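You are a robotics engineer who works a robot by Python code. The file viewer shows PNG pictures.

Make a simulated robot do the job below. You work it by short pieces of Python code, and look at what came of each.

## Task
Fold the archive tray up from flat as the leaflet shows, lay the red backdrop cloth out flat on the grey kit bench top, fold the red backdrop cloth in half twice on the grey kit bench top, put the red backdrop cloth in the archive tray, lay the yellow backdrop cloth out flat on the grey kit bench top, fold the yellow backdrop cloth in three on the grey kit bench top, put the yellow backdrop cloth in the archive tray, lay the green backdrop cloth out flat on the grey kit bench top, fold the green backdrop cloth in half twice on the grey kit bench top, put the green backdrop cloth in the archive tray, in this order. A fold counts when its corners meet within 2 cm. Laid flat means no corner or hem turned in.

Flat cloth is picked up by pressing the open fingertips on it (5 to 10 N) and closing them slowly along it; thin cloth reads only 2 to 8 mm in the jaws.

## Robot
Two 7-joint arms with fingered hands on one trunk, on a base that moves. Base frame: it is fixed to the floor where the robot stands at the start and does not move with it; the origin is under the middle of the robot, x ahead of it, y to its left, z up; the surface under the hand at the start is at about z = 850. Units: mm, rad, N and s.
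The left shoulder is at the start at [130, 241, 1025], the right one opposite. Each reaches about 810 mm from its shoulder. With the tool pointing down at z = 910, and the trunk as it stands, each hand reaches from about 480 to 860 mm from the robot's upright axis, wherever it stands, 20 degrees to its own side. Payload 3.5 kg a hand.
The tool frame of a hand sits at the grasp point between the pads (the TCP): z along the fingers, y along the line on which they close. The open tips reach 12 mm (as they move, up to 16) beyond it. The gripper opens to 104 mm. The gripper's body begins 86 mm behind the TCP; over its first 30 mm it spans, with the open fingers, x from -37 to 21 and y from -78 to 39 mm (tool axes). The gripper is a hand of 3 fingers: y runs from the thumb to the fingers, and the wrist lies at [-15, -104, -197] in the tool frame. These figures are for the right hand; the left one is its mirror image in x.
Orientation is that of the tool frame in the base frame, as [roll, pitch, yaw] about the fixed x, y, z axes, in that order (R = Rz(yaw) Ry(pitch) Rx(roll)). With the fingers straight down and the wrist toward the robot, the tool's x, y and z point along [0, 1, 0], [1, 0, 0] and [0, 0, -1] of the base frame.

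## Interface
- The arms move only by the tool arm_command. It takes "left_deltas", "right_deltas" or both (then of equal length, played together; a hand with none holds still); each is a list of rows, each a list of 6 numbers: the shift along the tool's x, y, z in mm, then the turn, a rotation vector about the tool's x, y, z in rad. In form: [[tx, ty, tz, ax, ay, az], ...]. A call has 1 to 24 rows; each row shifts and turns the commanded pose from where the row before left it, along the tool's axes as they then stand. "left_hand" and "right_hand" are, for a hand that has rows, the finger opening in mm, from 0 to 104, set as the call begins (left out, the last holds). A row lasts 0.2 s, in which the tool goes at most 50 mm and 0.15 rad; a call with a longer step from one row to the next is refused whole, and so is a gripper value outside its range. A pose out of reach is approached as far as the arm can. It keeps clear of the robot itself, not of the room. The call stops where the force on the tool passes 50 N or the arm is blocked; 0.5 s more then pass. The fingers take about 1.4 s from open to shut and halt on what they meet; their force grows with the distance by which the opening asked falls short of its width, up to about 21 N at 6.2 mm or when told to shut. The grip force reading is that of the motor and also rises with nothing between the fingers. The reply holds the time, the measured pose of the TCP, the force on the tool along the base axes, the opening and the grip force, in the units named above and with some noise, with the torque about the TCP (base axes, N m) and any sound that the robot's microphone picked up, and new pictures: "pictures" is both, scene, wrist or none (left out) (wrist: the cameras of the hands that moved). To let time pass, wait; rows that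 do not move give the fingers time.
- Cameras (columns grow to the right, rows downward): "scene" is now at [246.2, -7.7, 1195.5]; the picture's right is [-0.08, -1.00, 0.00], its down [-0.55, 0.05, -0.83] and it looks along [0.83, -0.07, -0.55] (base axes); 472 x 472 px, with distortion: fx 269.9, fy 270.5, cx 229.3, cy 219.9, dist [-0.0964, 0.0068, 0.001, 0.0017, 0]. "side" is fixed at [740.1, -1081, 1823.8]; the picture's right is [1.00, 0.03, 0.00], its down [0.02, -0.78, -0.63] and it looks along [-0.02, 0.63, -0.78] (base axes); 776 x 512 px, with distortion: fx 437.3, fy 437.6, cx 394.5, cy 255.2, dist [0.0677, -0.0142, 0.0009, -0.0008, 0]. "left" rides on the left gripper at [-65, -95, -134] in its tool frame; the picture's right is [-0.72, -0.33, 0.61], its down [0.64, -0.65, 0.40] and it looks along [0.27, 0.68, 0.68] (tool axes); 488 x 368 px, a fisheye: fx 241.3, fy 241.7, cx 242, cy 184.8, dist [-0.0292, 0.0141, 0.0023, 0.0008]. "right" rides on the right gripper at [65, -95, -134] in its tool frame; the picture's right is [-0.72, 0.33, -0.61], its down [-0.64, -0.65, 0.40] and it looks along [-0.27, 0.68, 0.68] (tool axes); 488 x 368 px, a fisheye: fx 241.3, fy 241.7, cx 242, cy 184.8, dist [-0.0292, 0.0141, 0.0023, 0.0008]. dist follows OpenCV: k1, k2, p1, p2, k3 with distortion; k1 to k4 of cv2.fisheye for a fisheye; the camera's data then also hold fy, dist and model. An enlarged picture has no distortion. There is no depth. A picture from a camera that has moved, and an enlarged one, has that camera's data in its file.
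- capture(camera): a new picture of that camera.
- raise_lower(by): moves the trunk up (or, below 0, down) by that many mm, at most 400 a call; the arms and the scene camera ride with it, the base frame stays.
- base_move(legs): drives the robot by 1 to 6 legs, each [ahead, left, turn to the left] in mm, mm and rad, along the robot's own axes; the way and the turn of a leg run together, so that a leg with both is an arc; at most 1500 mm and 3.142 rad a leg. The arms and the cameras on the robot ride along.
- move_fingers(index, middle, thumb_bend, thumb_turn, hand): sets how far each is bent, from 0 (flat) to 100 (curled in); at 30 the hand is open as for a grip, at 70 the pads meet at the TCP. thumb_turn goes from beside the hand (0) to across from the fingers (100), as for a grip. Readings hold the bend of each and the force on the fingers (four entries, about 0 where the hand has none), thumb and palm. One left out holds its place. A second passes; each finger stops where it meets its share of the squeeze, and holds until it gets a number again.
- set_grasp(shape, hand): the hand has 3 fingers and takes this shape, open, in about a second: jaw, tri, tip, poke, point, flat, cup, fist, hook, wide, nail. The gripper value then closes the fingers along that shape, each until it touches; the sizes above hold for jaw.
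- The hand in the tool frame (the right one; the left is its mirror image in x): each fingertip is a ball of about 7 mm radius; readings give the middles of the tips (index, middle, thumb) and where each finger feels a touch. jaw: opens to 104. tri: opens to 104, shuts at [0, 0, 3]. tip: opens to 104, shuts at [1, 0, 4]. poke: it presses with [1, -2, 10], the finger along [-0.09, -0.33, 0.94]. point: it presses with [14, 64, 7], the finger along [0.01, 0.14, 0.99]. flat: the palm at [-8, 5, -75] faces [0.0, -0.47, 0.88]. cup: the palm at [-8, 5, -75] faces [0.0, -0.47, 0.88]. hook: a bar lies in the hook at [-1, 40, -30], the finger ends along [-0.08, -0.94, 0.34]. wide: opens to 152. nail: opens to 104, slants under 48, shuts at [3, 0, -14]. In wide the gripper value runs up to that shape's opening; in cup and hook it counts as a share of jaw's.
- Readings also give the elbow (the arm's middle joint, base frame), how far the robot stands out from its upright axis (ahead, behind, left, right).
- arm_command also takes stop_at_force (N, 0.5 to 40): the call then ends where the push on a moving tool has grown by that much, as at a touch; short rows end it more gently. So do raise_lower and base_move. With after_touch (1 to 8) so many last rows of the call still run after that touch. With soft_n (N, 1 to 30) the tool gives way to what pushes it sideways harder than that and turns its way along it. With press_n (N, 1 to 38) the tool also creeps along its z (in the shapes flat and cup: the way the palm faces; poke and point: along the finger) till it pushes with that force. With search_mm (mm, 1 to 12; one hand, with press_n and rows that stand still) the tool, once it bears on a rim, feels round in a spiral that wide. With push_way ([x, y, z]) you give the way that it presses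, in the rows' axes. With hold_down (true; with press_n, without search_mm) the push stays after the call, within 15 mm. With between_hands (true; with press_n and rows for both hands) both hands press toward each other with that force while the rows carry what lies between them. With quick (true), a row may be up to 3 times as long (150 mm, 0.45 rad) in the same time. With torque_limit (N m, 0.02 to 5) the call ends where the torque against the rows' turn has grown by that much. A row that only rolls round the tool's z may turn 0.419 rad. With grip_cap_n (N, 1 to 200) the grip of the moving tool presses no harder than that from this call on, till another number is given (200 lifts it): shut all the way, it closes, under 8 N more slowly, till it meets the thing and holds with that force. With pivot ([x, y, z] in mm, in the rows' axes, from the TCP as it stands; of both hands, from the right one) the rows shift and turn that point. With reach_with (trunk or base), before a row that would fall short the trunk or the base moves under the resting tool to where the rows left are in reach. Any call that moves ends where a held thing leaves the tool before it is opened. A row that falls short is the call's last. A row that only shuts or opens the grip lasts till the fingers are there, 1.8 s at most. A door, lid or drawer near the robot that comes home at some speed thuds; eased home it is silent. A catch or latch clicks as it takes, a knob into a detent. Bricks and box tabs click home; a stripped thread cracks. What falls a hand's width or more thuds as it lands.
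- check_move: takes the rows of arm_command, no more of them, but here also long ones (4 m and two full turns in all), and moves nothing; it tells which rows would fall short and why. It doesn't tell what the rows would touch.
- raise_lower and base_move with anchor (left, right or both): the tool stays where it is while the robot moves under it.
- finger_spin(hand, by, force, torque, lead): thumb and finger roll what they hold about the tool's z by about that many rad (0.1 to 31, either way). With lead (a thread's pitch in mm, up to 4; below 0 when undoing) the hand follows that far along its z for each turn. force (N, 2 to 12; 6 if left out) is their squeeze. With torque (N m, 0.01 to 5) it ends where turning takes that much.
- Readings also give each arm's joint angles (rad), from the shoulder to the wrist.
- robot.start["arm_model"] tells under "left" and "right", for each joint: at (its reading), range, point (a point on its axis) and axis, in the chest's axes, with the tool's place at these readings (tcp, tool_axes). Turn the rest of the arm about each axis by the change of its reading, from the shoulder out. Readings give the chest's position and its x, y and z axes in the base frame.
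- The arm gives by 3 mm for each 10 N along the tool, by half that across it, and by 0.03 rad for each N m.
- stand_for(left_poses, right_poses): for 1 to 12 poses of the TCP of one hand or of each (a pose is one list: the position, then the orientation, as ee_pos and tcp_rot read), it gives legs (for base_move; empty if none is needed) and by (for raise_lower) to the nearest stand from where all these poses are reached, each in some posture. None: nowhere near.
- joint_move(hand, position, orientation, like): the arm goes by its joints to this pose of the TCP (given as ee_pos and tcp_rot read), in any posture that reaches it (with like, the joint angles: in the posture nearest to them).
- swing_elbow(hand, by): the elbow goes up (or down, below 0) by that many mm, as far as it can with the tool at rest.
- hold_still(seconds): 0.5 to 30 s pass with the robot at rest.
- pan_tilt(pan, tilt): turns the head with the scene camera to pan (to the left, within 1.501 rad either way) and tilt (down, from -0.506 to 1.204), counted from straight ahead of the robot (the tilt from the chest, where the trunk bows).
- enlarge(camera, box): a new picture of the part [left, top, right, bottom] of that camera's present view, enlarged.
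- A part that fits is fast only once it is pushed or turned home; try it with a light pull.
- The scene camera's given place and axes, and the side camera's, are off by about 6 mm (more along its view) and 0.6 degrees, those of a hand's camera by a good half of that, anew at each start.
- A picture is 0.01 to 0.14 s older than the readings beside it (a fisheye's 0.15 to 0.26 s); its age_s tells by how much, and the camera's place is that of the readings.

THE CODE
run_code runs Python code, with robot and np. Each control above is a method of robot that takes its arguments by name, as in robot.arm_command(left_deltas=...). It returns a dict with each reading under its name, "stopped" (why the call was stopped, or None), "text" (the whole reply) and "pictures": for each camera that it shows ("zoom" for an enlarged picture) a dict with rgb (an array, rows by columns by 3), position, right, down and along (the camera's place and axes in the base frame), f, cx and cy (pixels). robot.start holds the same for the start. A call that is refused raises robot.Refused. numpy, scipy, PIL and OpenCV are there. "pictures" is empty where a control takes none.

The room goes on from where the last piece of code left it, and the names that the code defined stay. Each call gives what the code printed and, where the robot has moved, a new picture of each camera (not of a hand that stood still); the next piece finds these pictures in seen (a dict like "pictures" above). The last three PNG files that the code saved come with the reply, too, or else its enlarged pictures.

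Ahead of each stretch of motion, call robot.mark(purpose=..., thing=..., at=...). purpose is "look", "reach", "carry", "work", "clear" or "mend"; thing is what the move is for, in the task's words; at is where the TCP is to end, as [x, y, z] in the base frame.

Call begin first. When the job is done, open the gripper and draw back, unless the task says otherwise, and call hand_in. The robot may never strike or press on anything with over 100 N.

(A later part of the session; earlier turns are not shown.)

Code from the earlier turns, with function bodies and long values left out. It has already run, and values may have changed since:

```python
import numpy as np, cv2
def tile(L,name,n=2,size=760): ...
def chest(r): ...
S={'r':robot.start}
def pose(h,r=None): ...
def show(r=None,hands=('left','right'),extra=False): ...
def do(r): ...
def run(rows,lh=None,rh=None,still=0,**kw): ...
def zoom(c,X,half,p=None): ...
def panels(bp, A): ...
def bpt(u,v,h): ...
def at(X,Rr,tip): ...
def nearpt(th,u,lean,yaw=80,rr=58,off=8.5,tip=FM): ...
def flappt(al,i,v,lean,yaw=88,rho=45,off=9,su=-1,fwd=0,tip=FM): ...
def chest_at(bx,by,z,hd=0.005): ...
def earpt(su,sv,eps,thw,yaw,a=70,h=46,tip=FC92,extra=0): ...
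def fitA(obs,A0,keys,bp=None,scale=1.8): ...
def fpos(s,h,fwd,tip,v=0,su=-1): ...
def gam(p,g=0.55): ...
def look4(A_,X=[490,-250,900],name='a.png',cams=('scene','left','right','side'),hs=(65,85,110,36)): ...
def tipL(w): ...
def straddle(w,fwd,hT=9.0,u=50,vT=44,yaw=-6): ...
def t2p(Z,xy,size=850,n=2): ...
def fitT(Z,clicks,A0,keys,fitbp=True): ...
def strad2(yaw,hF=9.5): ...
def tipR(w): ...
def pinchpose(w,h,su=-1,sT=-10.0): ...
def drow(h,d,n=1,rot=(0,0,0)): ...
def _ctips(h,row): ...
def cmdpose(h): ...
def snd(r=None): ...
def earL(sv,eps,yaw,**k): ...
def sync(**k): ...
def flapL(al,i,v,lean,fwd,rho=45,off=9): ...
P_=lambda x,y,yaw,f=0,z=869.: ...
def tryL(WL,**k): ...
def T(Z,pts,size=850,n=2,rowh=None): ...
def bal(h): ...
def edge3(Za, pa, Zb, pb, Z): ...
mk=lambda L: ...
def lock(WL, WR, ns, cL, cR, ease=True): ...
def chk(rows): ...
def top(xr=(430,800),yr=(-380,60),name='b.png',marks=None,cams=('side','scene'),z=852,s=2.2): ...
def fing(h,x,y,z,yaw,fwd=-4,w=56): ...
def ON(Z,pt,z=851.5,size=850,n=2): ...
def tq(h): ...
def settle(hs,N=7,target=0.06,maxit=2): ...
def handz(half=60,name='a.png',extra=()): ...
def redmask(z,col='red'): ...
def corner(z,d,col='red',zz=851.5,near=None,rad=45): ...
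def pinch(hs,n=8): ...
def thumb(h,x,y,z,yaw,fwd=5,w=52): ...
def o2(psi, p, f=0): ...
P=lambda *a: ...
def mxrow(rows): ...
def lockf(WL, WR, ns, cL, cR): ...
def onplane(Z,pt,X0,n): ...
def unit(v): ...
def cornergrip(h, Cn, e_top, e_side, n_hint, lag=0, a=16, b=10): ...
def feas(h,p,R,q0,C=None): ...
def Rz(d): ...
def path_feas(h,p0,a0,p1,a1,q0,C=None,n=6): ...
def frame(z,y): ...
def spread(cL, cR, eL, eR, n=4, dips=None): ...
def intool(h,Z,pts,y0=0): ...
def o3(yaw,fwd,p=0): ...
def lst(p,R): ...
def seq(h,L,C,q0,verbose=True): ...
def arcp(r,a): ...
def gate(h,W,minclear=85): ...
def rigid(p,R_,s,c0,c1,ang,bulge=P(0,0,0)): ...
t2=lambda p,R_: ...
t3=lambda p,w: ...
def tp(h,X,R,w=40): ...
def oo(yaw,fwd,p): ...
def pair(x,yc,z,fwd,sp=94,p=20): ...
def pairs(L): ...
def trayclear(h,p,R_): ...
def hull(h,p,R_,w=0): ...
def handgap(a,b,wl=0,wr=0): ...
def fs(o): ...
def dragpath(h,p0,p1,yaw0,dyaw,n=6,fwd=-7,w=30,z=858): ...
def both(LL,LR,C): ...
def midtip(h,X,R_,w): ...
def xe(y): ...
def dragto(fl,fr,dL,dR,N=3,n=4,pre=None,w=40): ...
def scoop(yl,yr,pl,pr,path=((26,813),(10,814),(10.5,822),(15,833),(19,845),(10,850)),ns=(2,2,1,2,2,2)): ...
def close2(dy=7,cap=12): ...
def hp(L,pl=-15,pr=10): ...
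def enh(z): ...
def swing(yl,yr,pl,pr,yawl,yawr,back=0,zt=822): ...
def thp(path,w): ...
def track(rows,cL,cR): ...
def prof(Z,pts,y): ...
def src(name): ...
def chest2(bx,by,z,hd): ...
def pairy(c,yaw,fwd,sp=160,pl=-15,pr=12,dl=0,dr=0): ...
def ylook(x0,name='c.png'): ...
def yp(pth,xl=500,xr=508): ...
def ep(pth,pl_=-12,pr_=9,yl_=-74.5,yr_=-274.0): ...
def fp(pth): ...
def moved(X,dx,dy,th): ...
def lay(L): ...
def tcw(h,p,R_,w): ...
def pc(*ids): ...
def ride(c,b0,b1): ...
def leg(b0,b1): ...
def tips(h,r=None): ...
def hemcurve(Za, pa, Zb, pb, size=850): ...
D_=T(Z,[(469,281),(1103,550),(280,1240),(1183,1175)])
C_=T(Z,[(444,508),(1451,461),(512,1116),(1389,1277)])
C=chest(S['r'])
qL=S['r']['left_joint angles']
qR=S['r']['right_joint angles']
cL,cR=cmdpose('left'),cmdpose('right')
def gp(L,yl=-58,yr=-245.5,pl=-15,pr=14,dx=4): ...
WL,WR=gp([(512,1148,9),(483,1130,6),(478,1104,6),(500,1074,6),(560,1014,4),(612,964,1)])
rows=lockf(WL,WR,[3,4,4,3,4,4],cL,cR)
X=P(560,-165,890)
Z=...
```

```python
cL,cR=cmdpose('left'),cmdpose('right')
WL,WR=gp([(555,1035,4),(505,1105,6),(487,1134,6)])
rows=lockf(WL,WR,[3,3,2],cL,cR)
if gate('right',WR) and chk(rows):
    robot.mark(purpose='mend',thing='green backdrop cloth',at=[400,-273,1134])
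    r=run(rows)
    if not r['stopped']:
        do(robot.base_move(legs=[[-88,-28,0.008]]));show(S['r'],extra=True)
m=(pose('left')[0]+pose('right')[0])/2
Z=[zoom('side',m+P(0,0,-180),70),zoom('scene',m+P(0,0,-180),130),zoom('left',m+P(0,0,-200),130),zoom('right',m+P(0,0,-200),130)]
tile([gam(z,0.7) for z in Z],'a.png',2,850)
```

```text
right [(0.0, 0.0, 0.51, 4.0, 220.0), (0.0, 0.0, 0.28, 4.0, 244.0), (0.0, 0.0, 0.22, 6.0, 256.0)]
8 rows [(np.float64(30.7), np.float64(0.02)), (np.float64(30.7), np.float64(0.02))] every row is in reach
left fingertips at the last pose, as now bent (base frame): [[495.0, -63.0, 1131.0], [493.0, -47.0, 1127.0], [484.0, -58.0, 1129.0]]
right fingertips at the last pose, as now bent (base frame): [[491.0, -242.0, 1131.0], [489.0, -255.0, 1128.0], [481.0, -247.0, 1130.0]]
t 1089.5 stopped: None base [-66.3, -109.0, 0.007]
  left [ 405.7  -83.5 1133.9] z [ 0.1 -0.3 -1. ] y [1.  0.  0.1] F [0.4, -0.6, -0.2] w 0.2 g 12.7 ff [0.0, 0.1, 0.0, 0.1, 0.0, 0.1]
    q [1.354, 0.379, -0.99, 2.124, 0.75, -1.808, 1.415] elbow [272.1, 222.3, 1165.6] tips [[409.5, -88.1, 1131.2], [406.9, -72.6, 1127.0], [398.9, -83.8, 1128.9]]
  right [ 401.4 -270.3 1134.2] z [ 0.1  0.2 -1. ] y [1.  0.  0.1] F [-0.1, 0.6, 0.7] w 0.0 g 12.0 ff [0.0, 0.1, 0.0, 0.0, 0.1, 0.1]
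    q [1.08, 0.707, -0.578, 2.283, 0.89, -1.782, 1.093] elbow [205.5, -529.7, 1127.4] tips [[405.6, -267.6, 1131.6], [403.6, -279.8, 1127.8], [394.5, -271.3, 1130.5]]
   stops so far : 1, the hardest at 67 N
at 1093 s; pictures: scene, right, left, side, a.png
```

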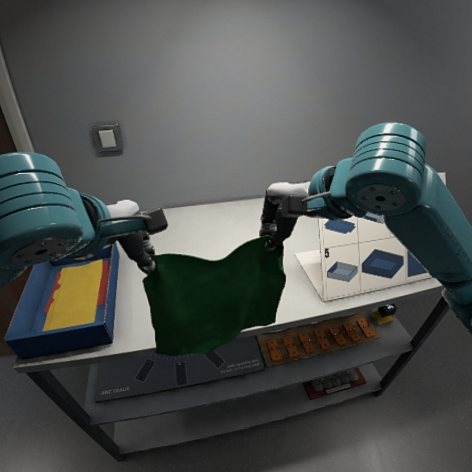

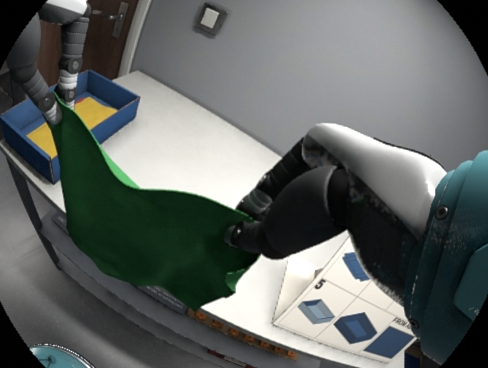

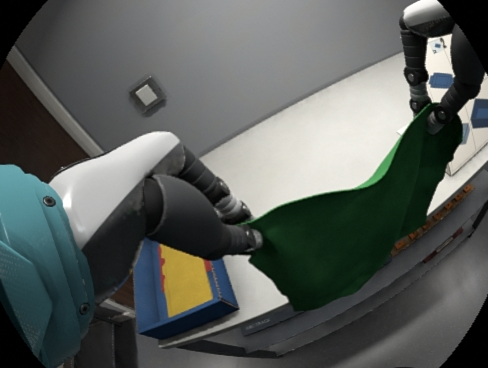

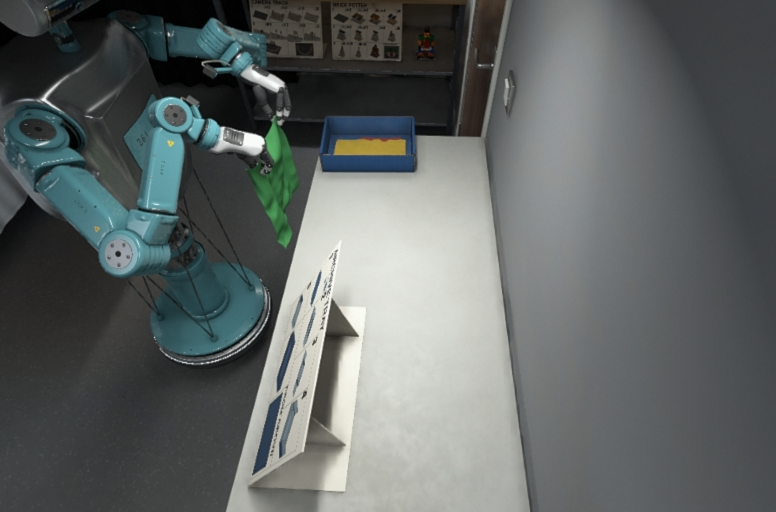

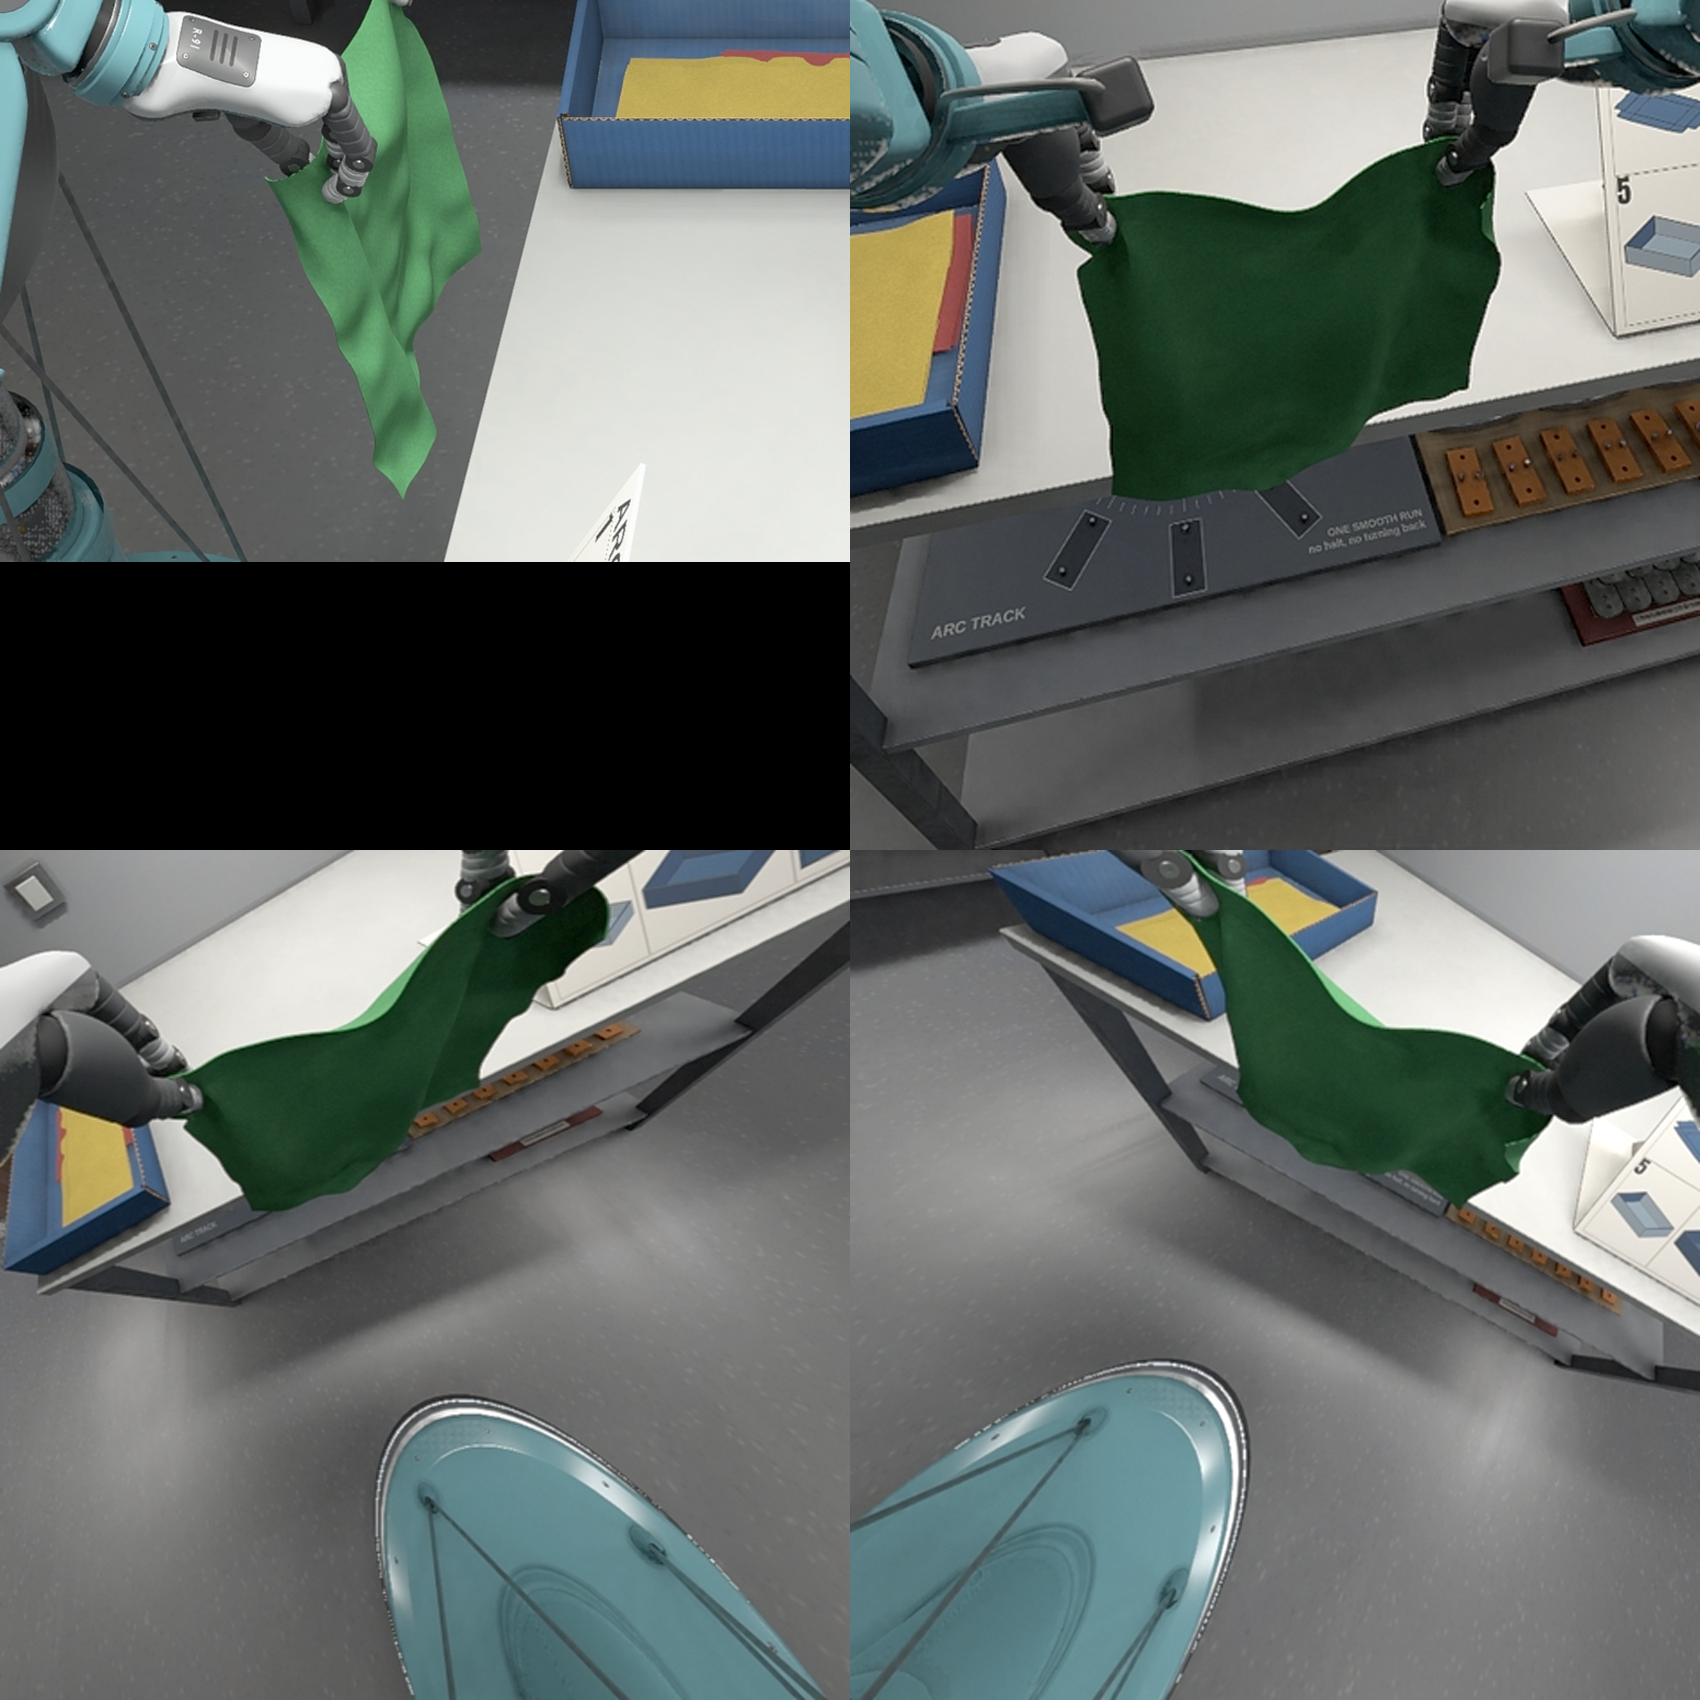

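```python
cL,cR=cmdpose('left'),cmdpose('right');print(cL[0],cR[0])
ys=[(-74,-263),(-63,-253),(-58,-248.5),(-58,-248.5)]
L=[(408,1070,8),(448,1005,6),(515,948,0),(580,908,-6)]
WL=[(P(x+5,y[0],z),o3(0,f,-15)) for (x,z,f),y in zip(L,ys)];WR=[(P(x,y[1],z),o3(0,f,14)) for (x,z,f),y in zip(L,ys)]
rows=lockf(WL,WR,[4,4,4,4],cL,cR)
gate('left',WL)
if gate('right',WR) and chk(rows):
    robot.mark(purpose='work',thing='green backdrop cloth',at=[690,-248,880])
    r=run(rows);show(S['r'])
    if not r['stopped']:
        do(robot.base_move(legs=[[92,-1,-0.004]]));show(S['r'],extra=True)
X=P(560,-165,870)
Z=[zoom('side',X,55),zoom('scene',X,110),zoom('left',P(560,-160,860),130),zoom('right',P(560,-200,860),150)]
tile([gam(z,0.7) for z in Z],'a.png',2,850)
ZZ=top((400,720),(-330,10),s=2.0)
```

```text
[ 402.9  -83.3 1134.9] [ 401.5 -269.4 1133.9]
left [(0.0, 0.0, 0.35, 4.0, 426.0), (0.0, 0.0, 0.53, 4.0, 419.0), (0.0, 0.0, 0.8, 2.0, 417.0), (0.0, 0.0, 0.58, 2.0, 425.0)]
right [(0.0, 0.0, 0.2, 4.0, 260.0), (0.0, 0.0, 0.41, 4.0, 237.0), (0.0, 0.0, 0.74, 6.0, 213.0), (0.0, 0.0, 0.73, 2.0, 186.0)]
16 rows [(np.float64(23.0), np.float64(0.03)), (np.float64(23.0), np.float64(0.03))] every row is in reach
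left fingertips at the last pose, as now bent (base frame): [[588.0, -62.0, 905.0], [585.0, -47.0, 901.0], [577.0, -58.0, 905.0]]
right fingertips at the last pose, as now bent (base frame): [[583.0, -245.0, 904.0], [580.0, -258.0, 902.0], [572.0, -250.0, 906.0]]
t 1097.2 stopped: None base [-66.7, -109.0, 0.007]
  left [585.9 -57.5 908.1] z [-0.1 -0.3 -1. ] y [ 1.  -0.  -0.1] F [-0.4, -0.3, 0.0] w 0.2 g 12.2 ff [0.0, 0.0, 0.0, 0.0, 0.0, 0.0]
  right [ 576.1 -247.8  908.4] z [-0.1  0.2 -1. ] y [ 1.   0.  -0.1] F [0.6, 0.0, 0.0] w 0.0 g 11.9 ff [0.0, 0.0, 0.0, 0.0, 0.0, 0.0]
   left joints allow a turn about the tool's z of : [0.698, -0.698]
   right joints allow a turn about the tool's z of : [1.047, -0.873]
   stops so far : 1, the hardest at 67 N
t 1098.9 stopped: None base [30.2, -109.5, 0.001]
  left [678.2 -61.  907. ] z [-0.1 -0.2 -1. ] y [ 1.  -0.  -0.1] F [0.8, 0.3, -0.1] w 0.2 g 12.0 ff [0.0, 0.1, 0.0, 0.1, 0.0, 0.0]
    q [1.216, 0.175, -1.127, 0.944, 0.817, -1.007, 0.815] elbow [362.3, 158.8, 1119.6] tips [[681.2, -65.7, 903.6], [678.2, -50.1, 900.1], [670.5, -61.2, 903.5]]
  right [ 668.5 -252.1  907.5] z [-0.1  0.2 -1. ] y [ 1.  -0.  -0.1] F [-0.8, 0.1, 0.4] w 0.0 g 11.8 ff [0.0, 0.1, 0.1, 0.0, 0.0, 0.1]
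    q [1.037, 0.333, -0.801, 1.14, 0.714, -1.141, 0.616] elbow [329.7, -427.8, 1082.5] tips [[673.6, -249.5, 902.9], [669.2, -261.6, 900.8], [660.9, -253.0, 905.4]]
   stops so far : 1, the hardest at 67 N
at 1099 s; pictures: scene, right, left, side, a.png, b.png
```

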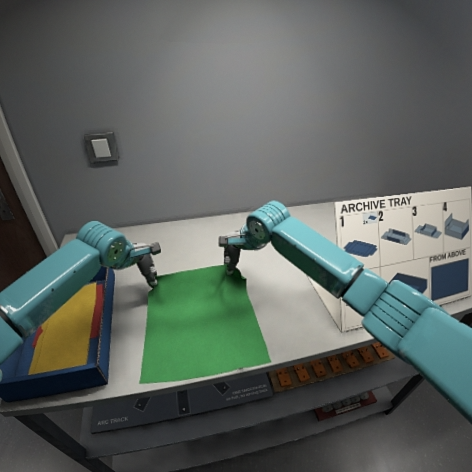

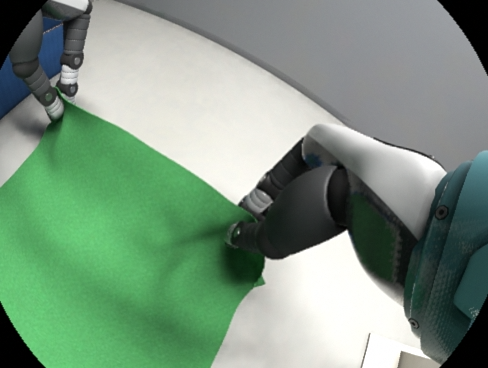

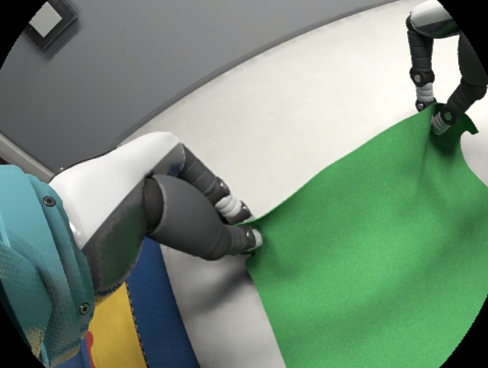

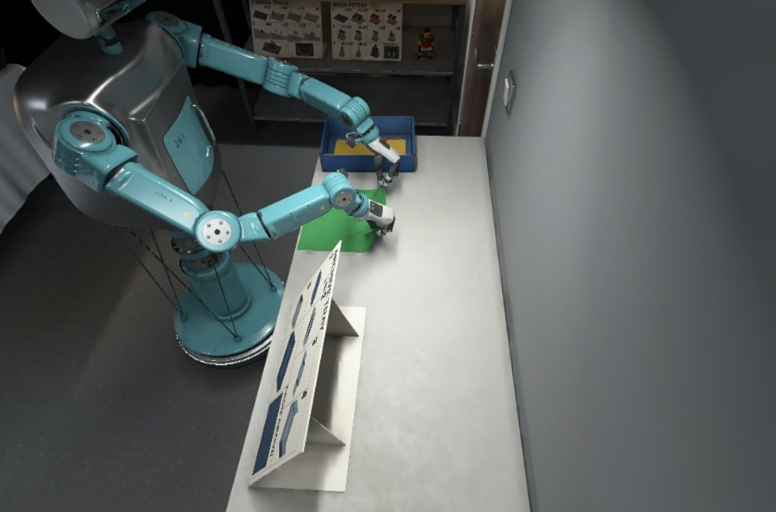

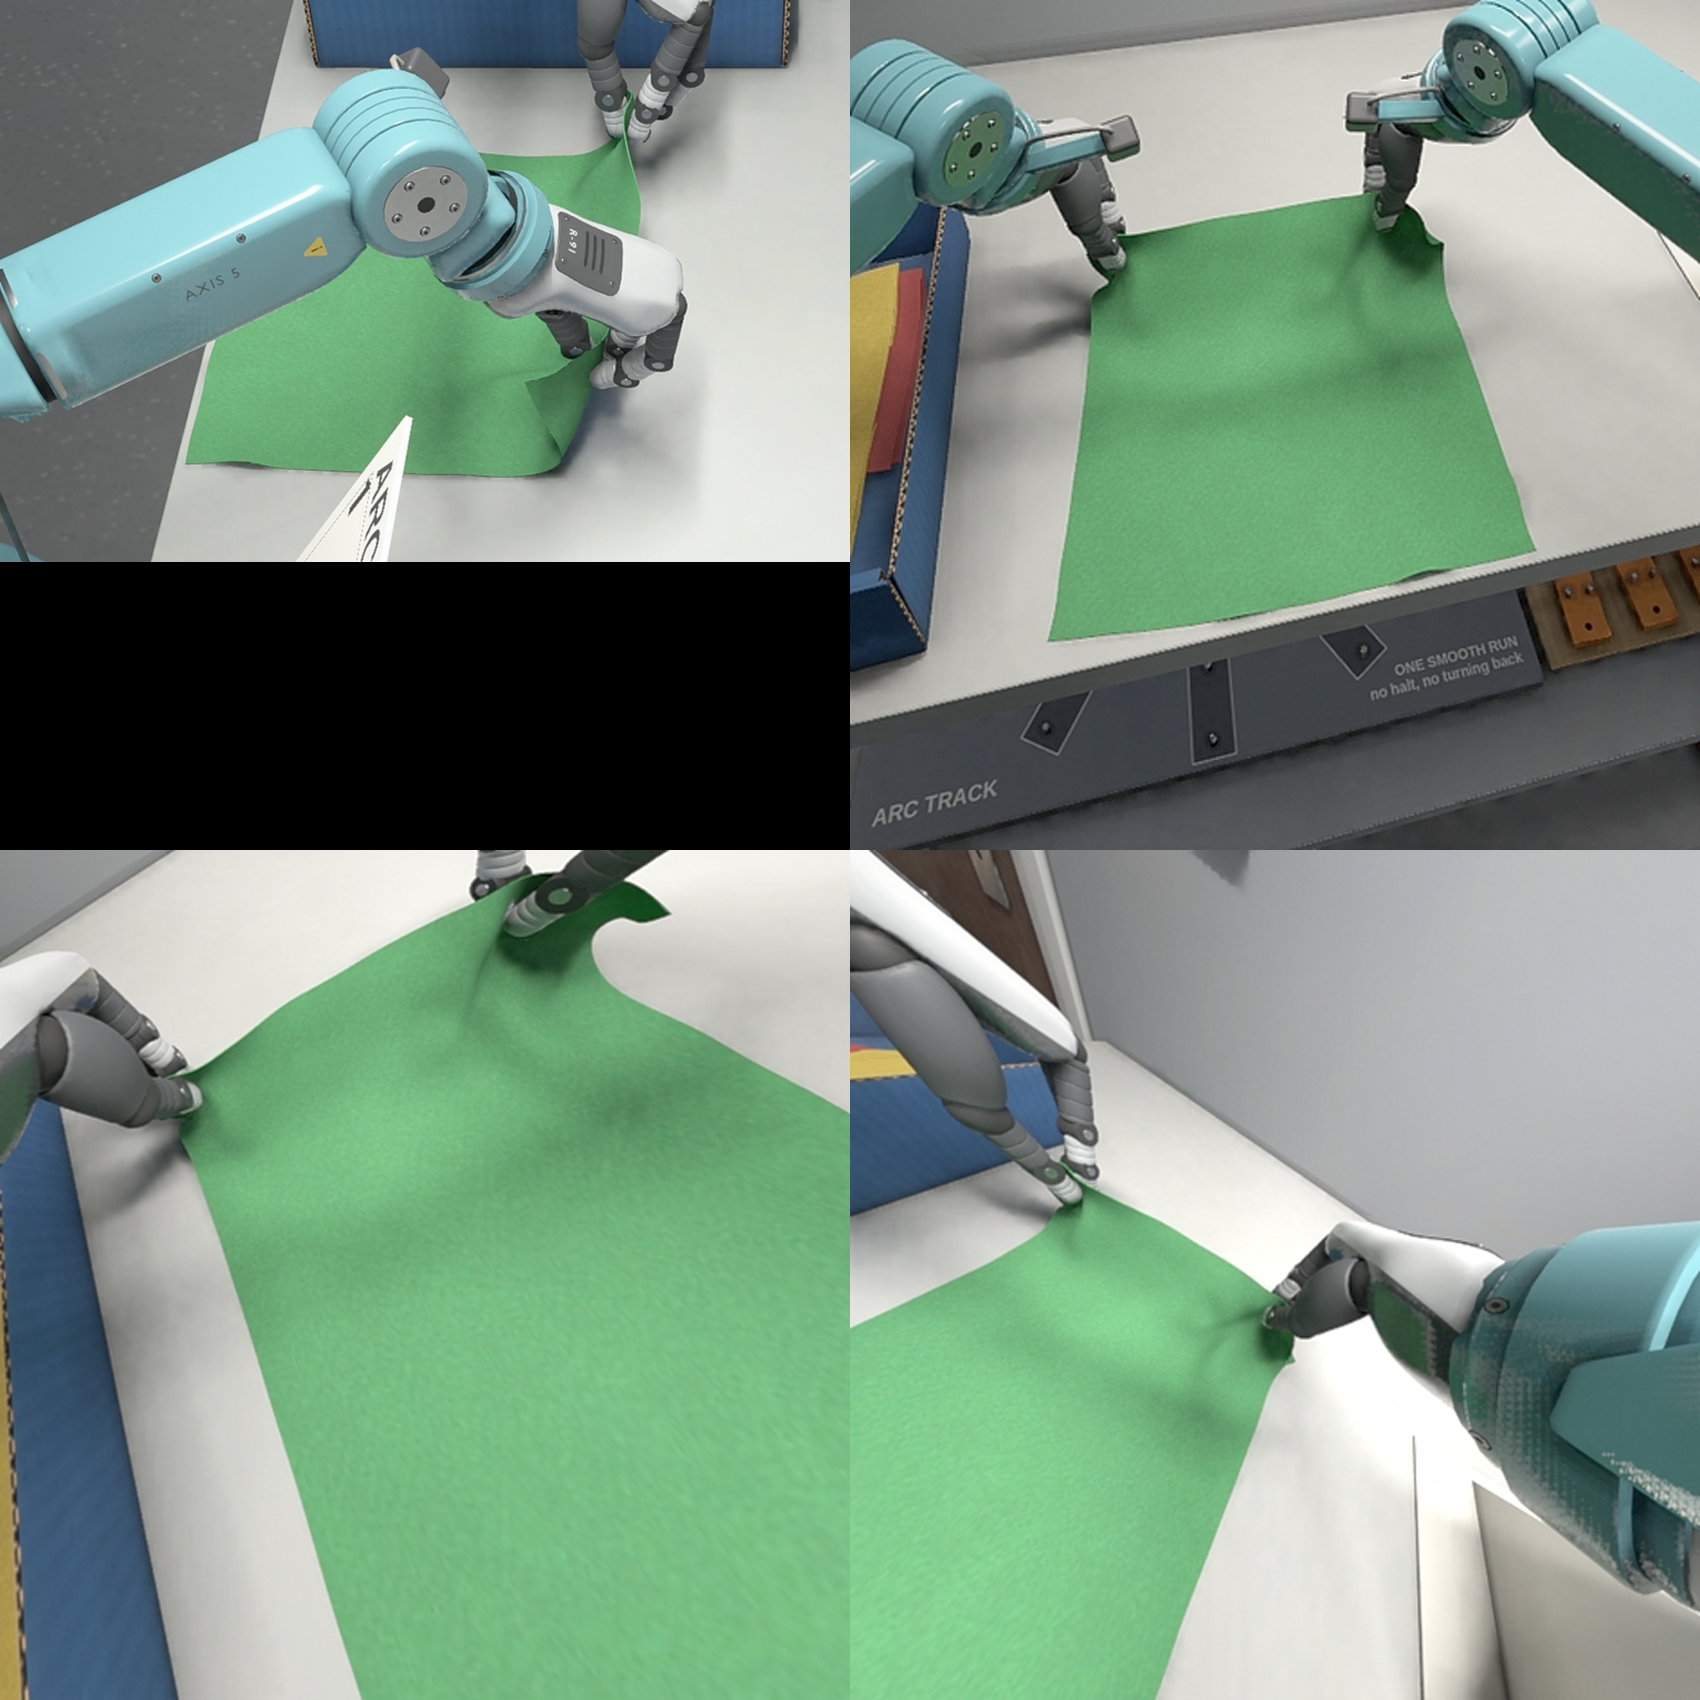

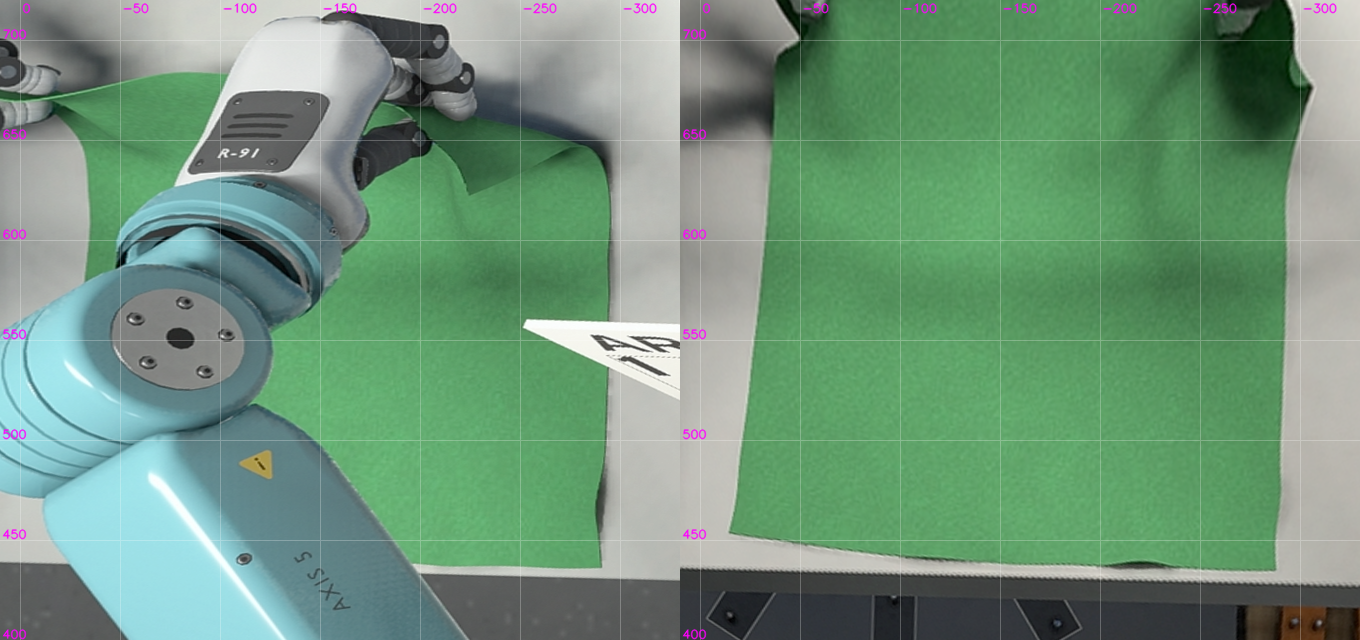

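```python
cL,cR=cmdpose('left'),cmdpose('right');print(cL[0],cR[0])
WL=[(P(687,-60,880),o3(0,-14,-15))];WR=[(P(686,-250,880),o3(0,-14,12))]
rows=lockf(WL,WR,[4],cL,cR)
EL=[(P(699,-60,888),o3(0,-12,-15)),(P(706,-60,912),o3(0,-8,-15))];ER=[(P(700,-253,887),o3(0,-14,12)),(P(712,-258,910),o3(0,-10,12))]
gate('left',WL+EL)
if gate('right',WR+ER) and chk(rows):
    robot.mark(purpose='work',thing='green backdrop cloth',at=[686,-250,880])
    r=run(rows);show(S['r'])
X=P(680,-165,865)
Z=[zoom('side',X,36),zoom('scene',X,70),zoom('left',P(670,-260,870),60),zoom('right',P(670,-270,870),100)]
tile([gam(z,0.7) for z in Z],'a.png',2,850)
```

```text
[677.6 -61.4 908.3] [ 667.9 -251.8  907.8]
left [(0.0, 0.0, 0.32, 4.0, 454.0), (1.0, 0.0, 0.17, 4.0, 456.0), (0.0, 0.0, 0.42, 2.0, 454.0)]
right [(0.0, 0.0, 0.54, 2.0, 155.0), (0.0, 0.0, 0.35, 4.0, 158.0), (0.0, 0.0, 0.52, 4.0, 151.0)]
4 rows [(np.float64(7.5), np.float64(0.036)), (np.float64(8.3), np.float64(0.036))] every row is in reach
left fingertips at the last pose, as now bent (base frame): [[690.0, -65.0, 876.0], [686.0, -49.0, 873.0], [679.0, -60.0, 878.0]]
right fingertips at the last pose, as now bent (base frame): [[690.0, -247.0, 876.0], [686.0, -260.0, 874.0], [679.0, -251.0, 879.0]]
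t 1100.8 stopped: None base [30.6, -109.5, 0.001]
  left [687.9 -60.4 880. ] z [-0.2 -0.3 -0.9] y [ 1.   0.  -0.2] F [0.1, 1.0, 0.4] w 0.2 g 12.3 ff [0.1, 0.1, 0.0, 0.1, 0.0, 0.0]
  right [ 686.  -248.8  880.1] z [-0.2  0.2 -0.9] y [ 1.  -0.  -0.2] F [-0.6, 1.2, 0.1] w 0.0 g 12.0 ff [0.0, 0.1, 0.0, 0.1, 0.0, 0.0]
   left joints allow a turn about the tool's z of : [0.175, 0.0]
   right joints allow a turn about the tool's z of : [0.524, -0.349]
   stops so far : 1, the hardest at 67 N
at 1101 s; pictures: scene, right, left, side, a.png
```

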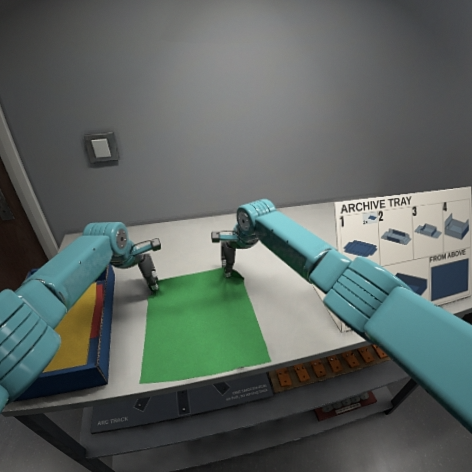

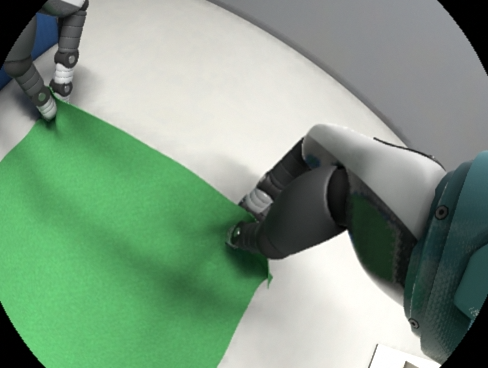

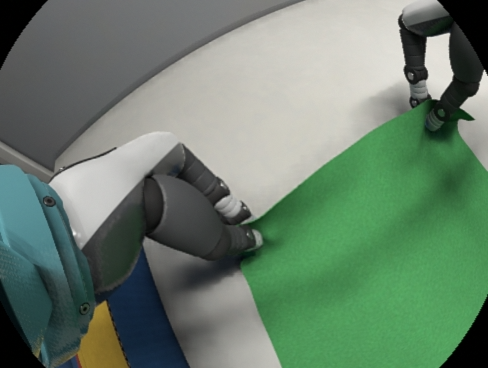

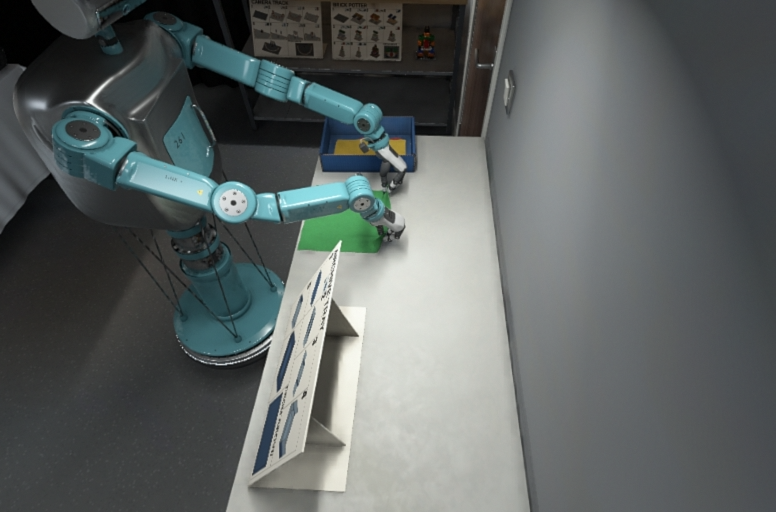

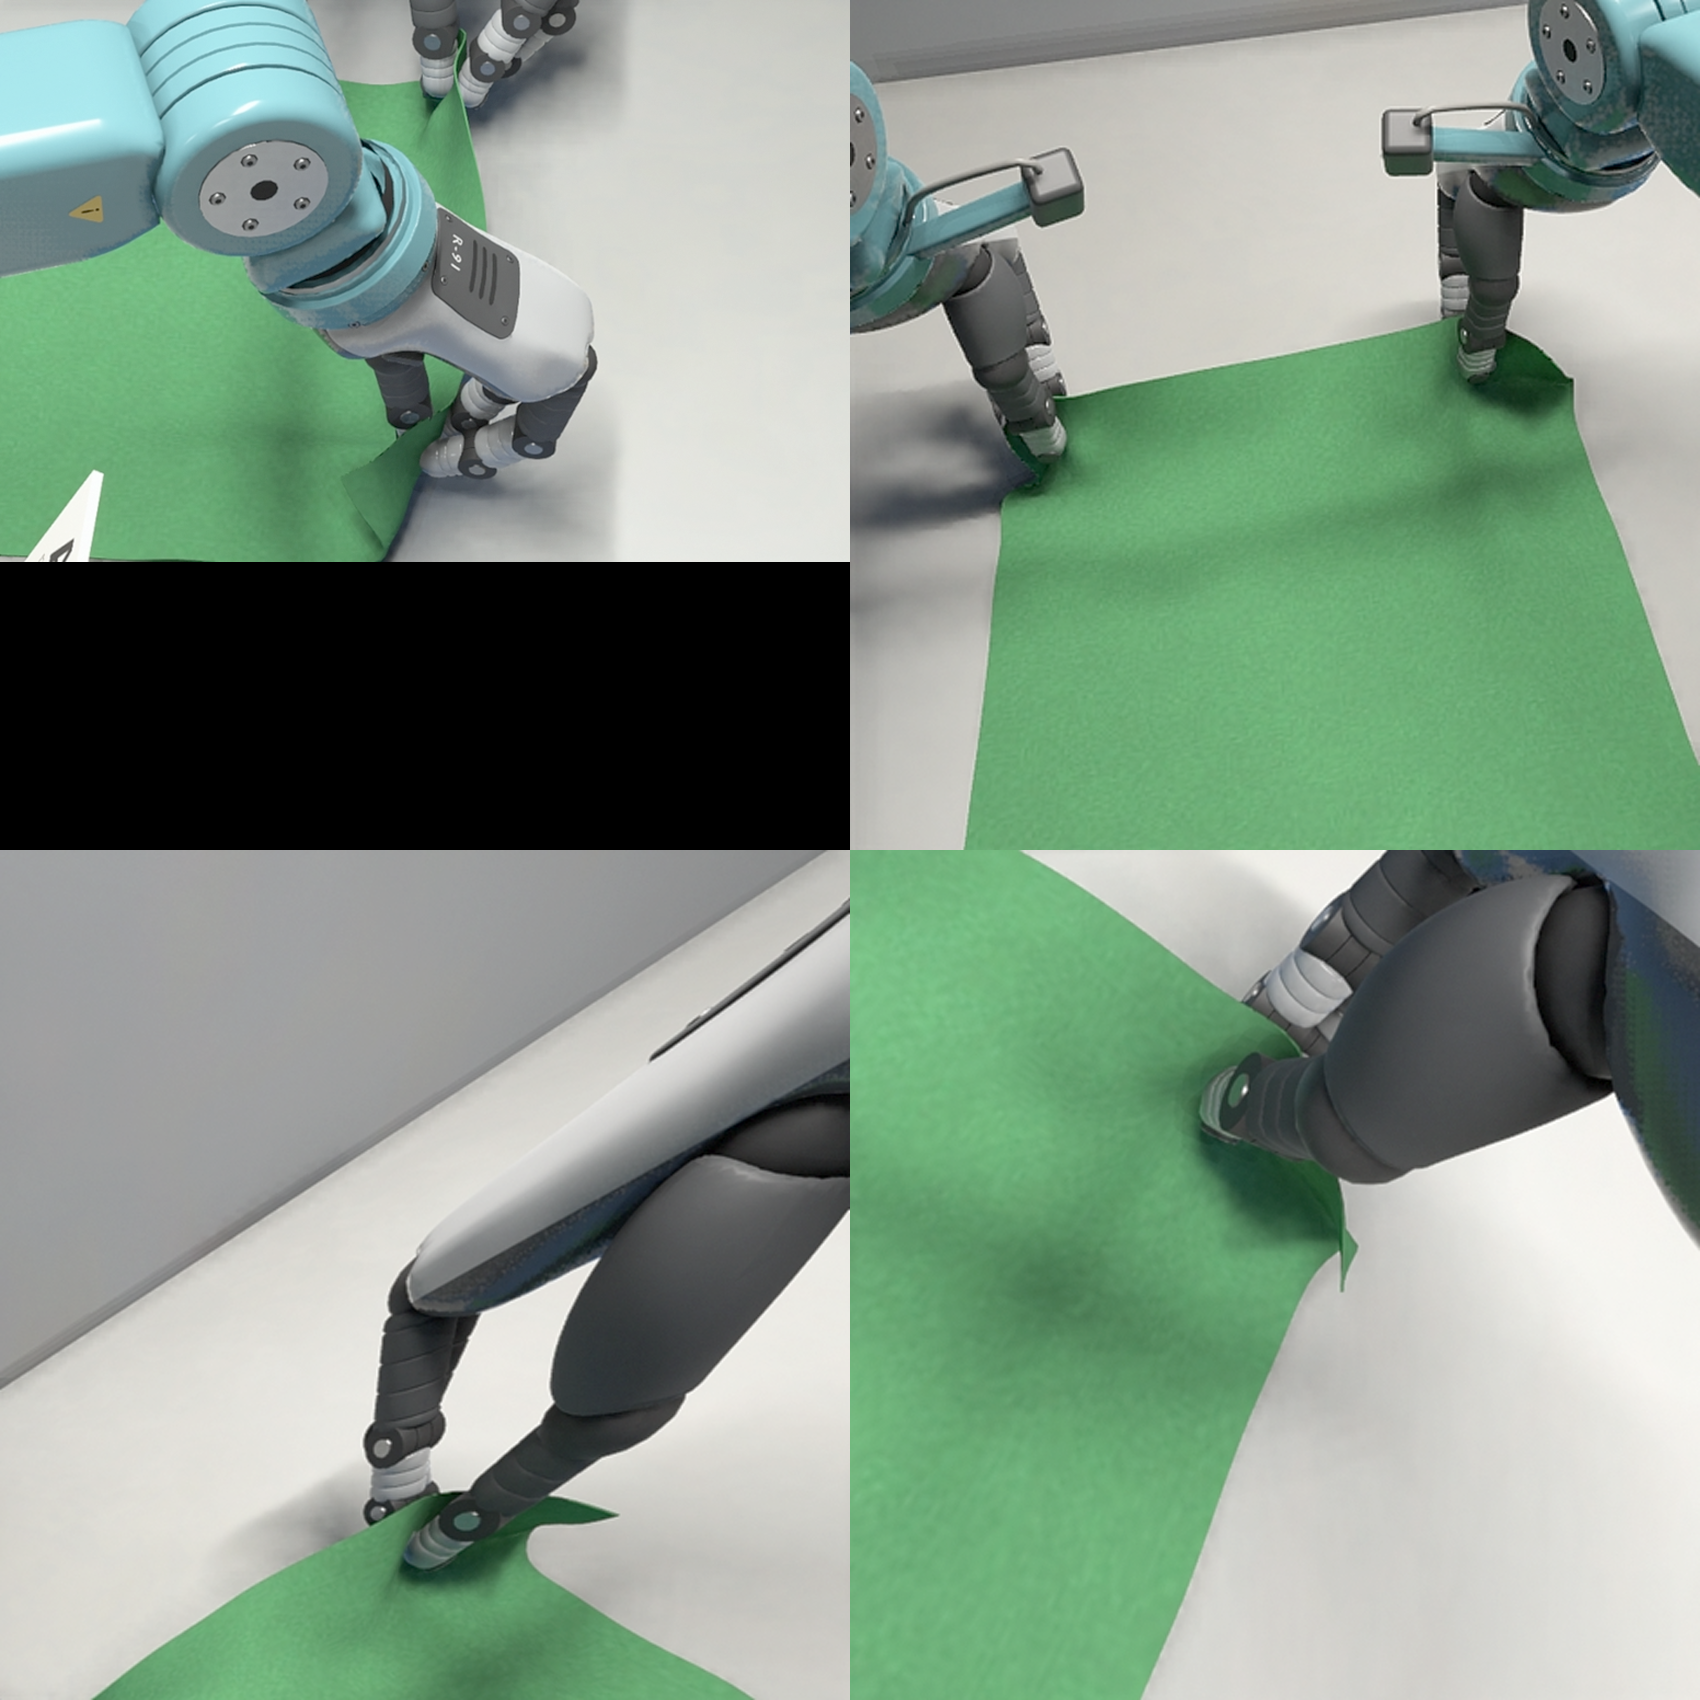

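```python
cL,cR=cmdpose('left'),cmdpose('right')
EL=[(P(698,-60,888),o3(0,-12,-15)),(P(704,-60,900),o3(0,-9,-15)),(P(700,-60,925),o3(0,-6,-15))]
ER=[(P(704,-258,885),o3(0,-12,12)),(P(724,-276,893),o3(0,-6,12)),(P(722,-280,922),o3(0,-5,12))]
rows=lockf(EL,ER,[4,3,2],cL,cR)
if gate('right',ER) and chk(rows):
    robot.mark(purpose='clear',thing='green backdrop cloth',at=[722,-280,922])
    r=run(rows,46,46);show(S['r'])
X=P(690,-165,860)
Z=[zoom('side',X,40),zoom('scene',X,70),zoom('left',P(690,-200,855),110),zoom('right',P(690,-150,855),130)]
tile([gam(z,0.7) for z in Z],'a.png',2,850)
ZZ=top((400,760),(-330,10),s=2.0)
```

```text
right [(0.0, 0.0, 0.41, 4.0, 152.0), (0.0, 0.0, 0.47, 4.0, 136.0), (0.0, 0.0, 0.62, 2.0, 130.0)]
9 rows [(np.float64(15.2), np.float64(0.028)), (np.float64(18.3), np.float64(0.044))] every row is in reach
left fingertips at the last pose, as now bent (base frame): [[703.0, -65.0, 922.0], [699.0, -49.0, 918.0], [692.0, -60.0, 922.0]]
right fingertips at the last pose, as now bent (base frame): [[727.0, -277.0, 918.0], [722.0, -290.0, 915.0], [715.0, -281.0, 919.0]]
t 1101.8 stopped: None base [30.6, -109.5, 0.001]
  left [688.2 -60.1 881. ] z [-0.2 -0.3 -0.9] y [ 1.  -0.  -0.2] F [0.5, -1.5, 0.2] w 34.9 g 0.0 ff [0.1, 0.1, 0.1, 0.1, 0.0, 0.0]
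  right [ 690.2 -250.5  881.3] z [-0.2  0.2 -0.9] y [ 1.  -0.  -0.2] F [0.2, 0.3, -0.8] w 38.0 g 0.1 ff [0.0, 0.0, 0.0, 0.0, 0.0, 0.0]
   left hand out of reach, approached as far as the arm can : row 1 (row 1: the arm is stretched; short by 3.0 mm and 0.0 rad)
   left joints allow a turn about the tool's z of : [0.175, 0.0]
   right joints allow a turn about the tool's z of : [0.349, -0.349]
   stops so far : 1, the hardest at 67 N
at 1102 s; pictures: scene, right, left, side, a.png, b.png
```

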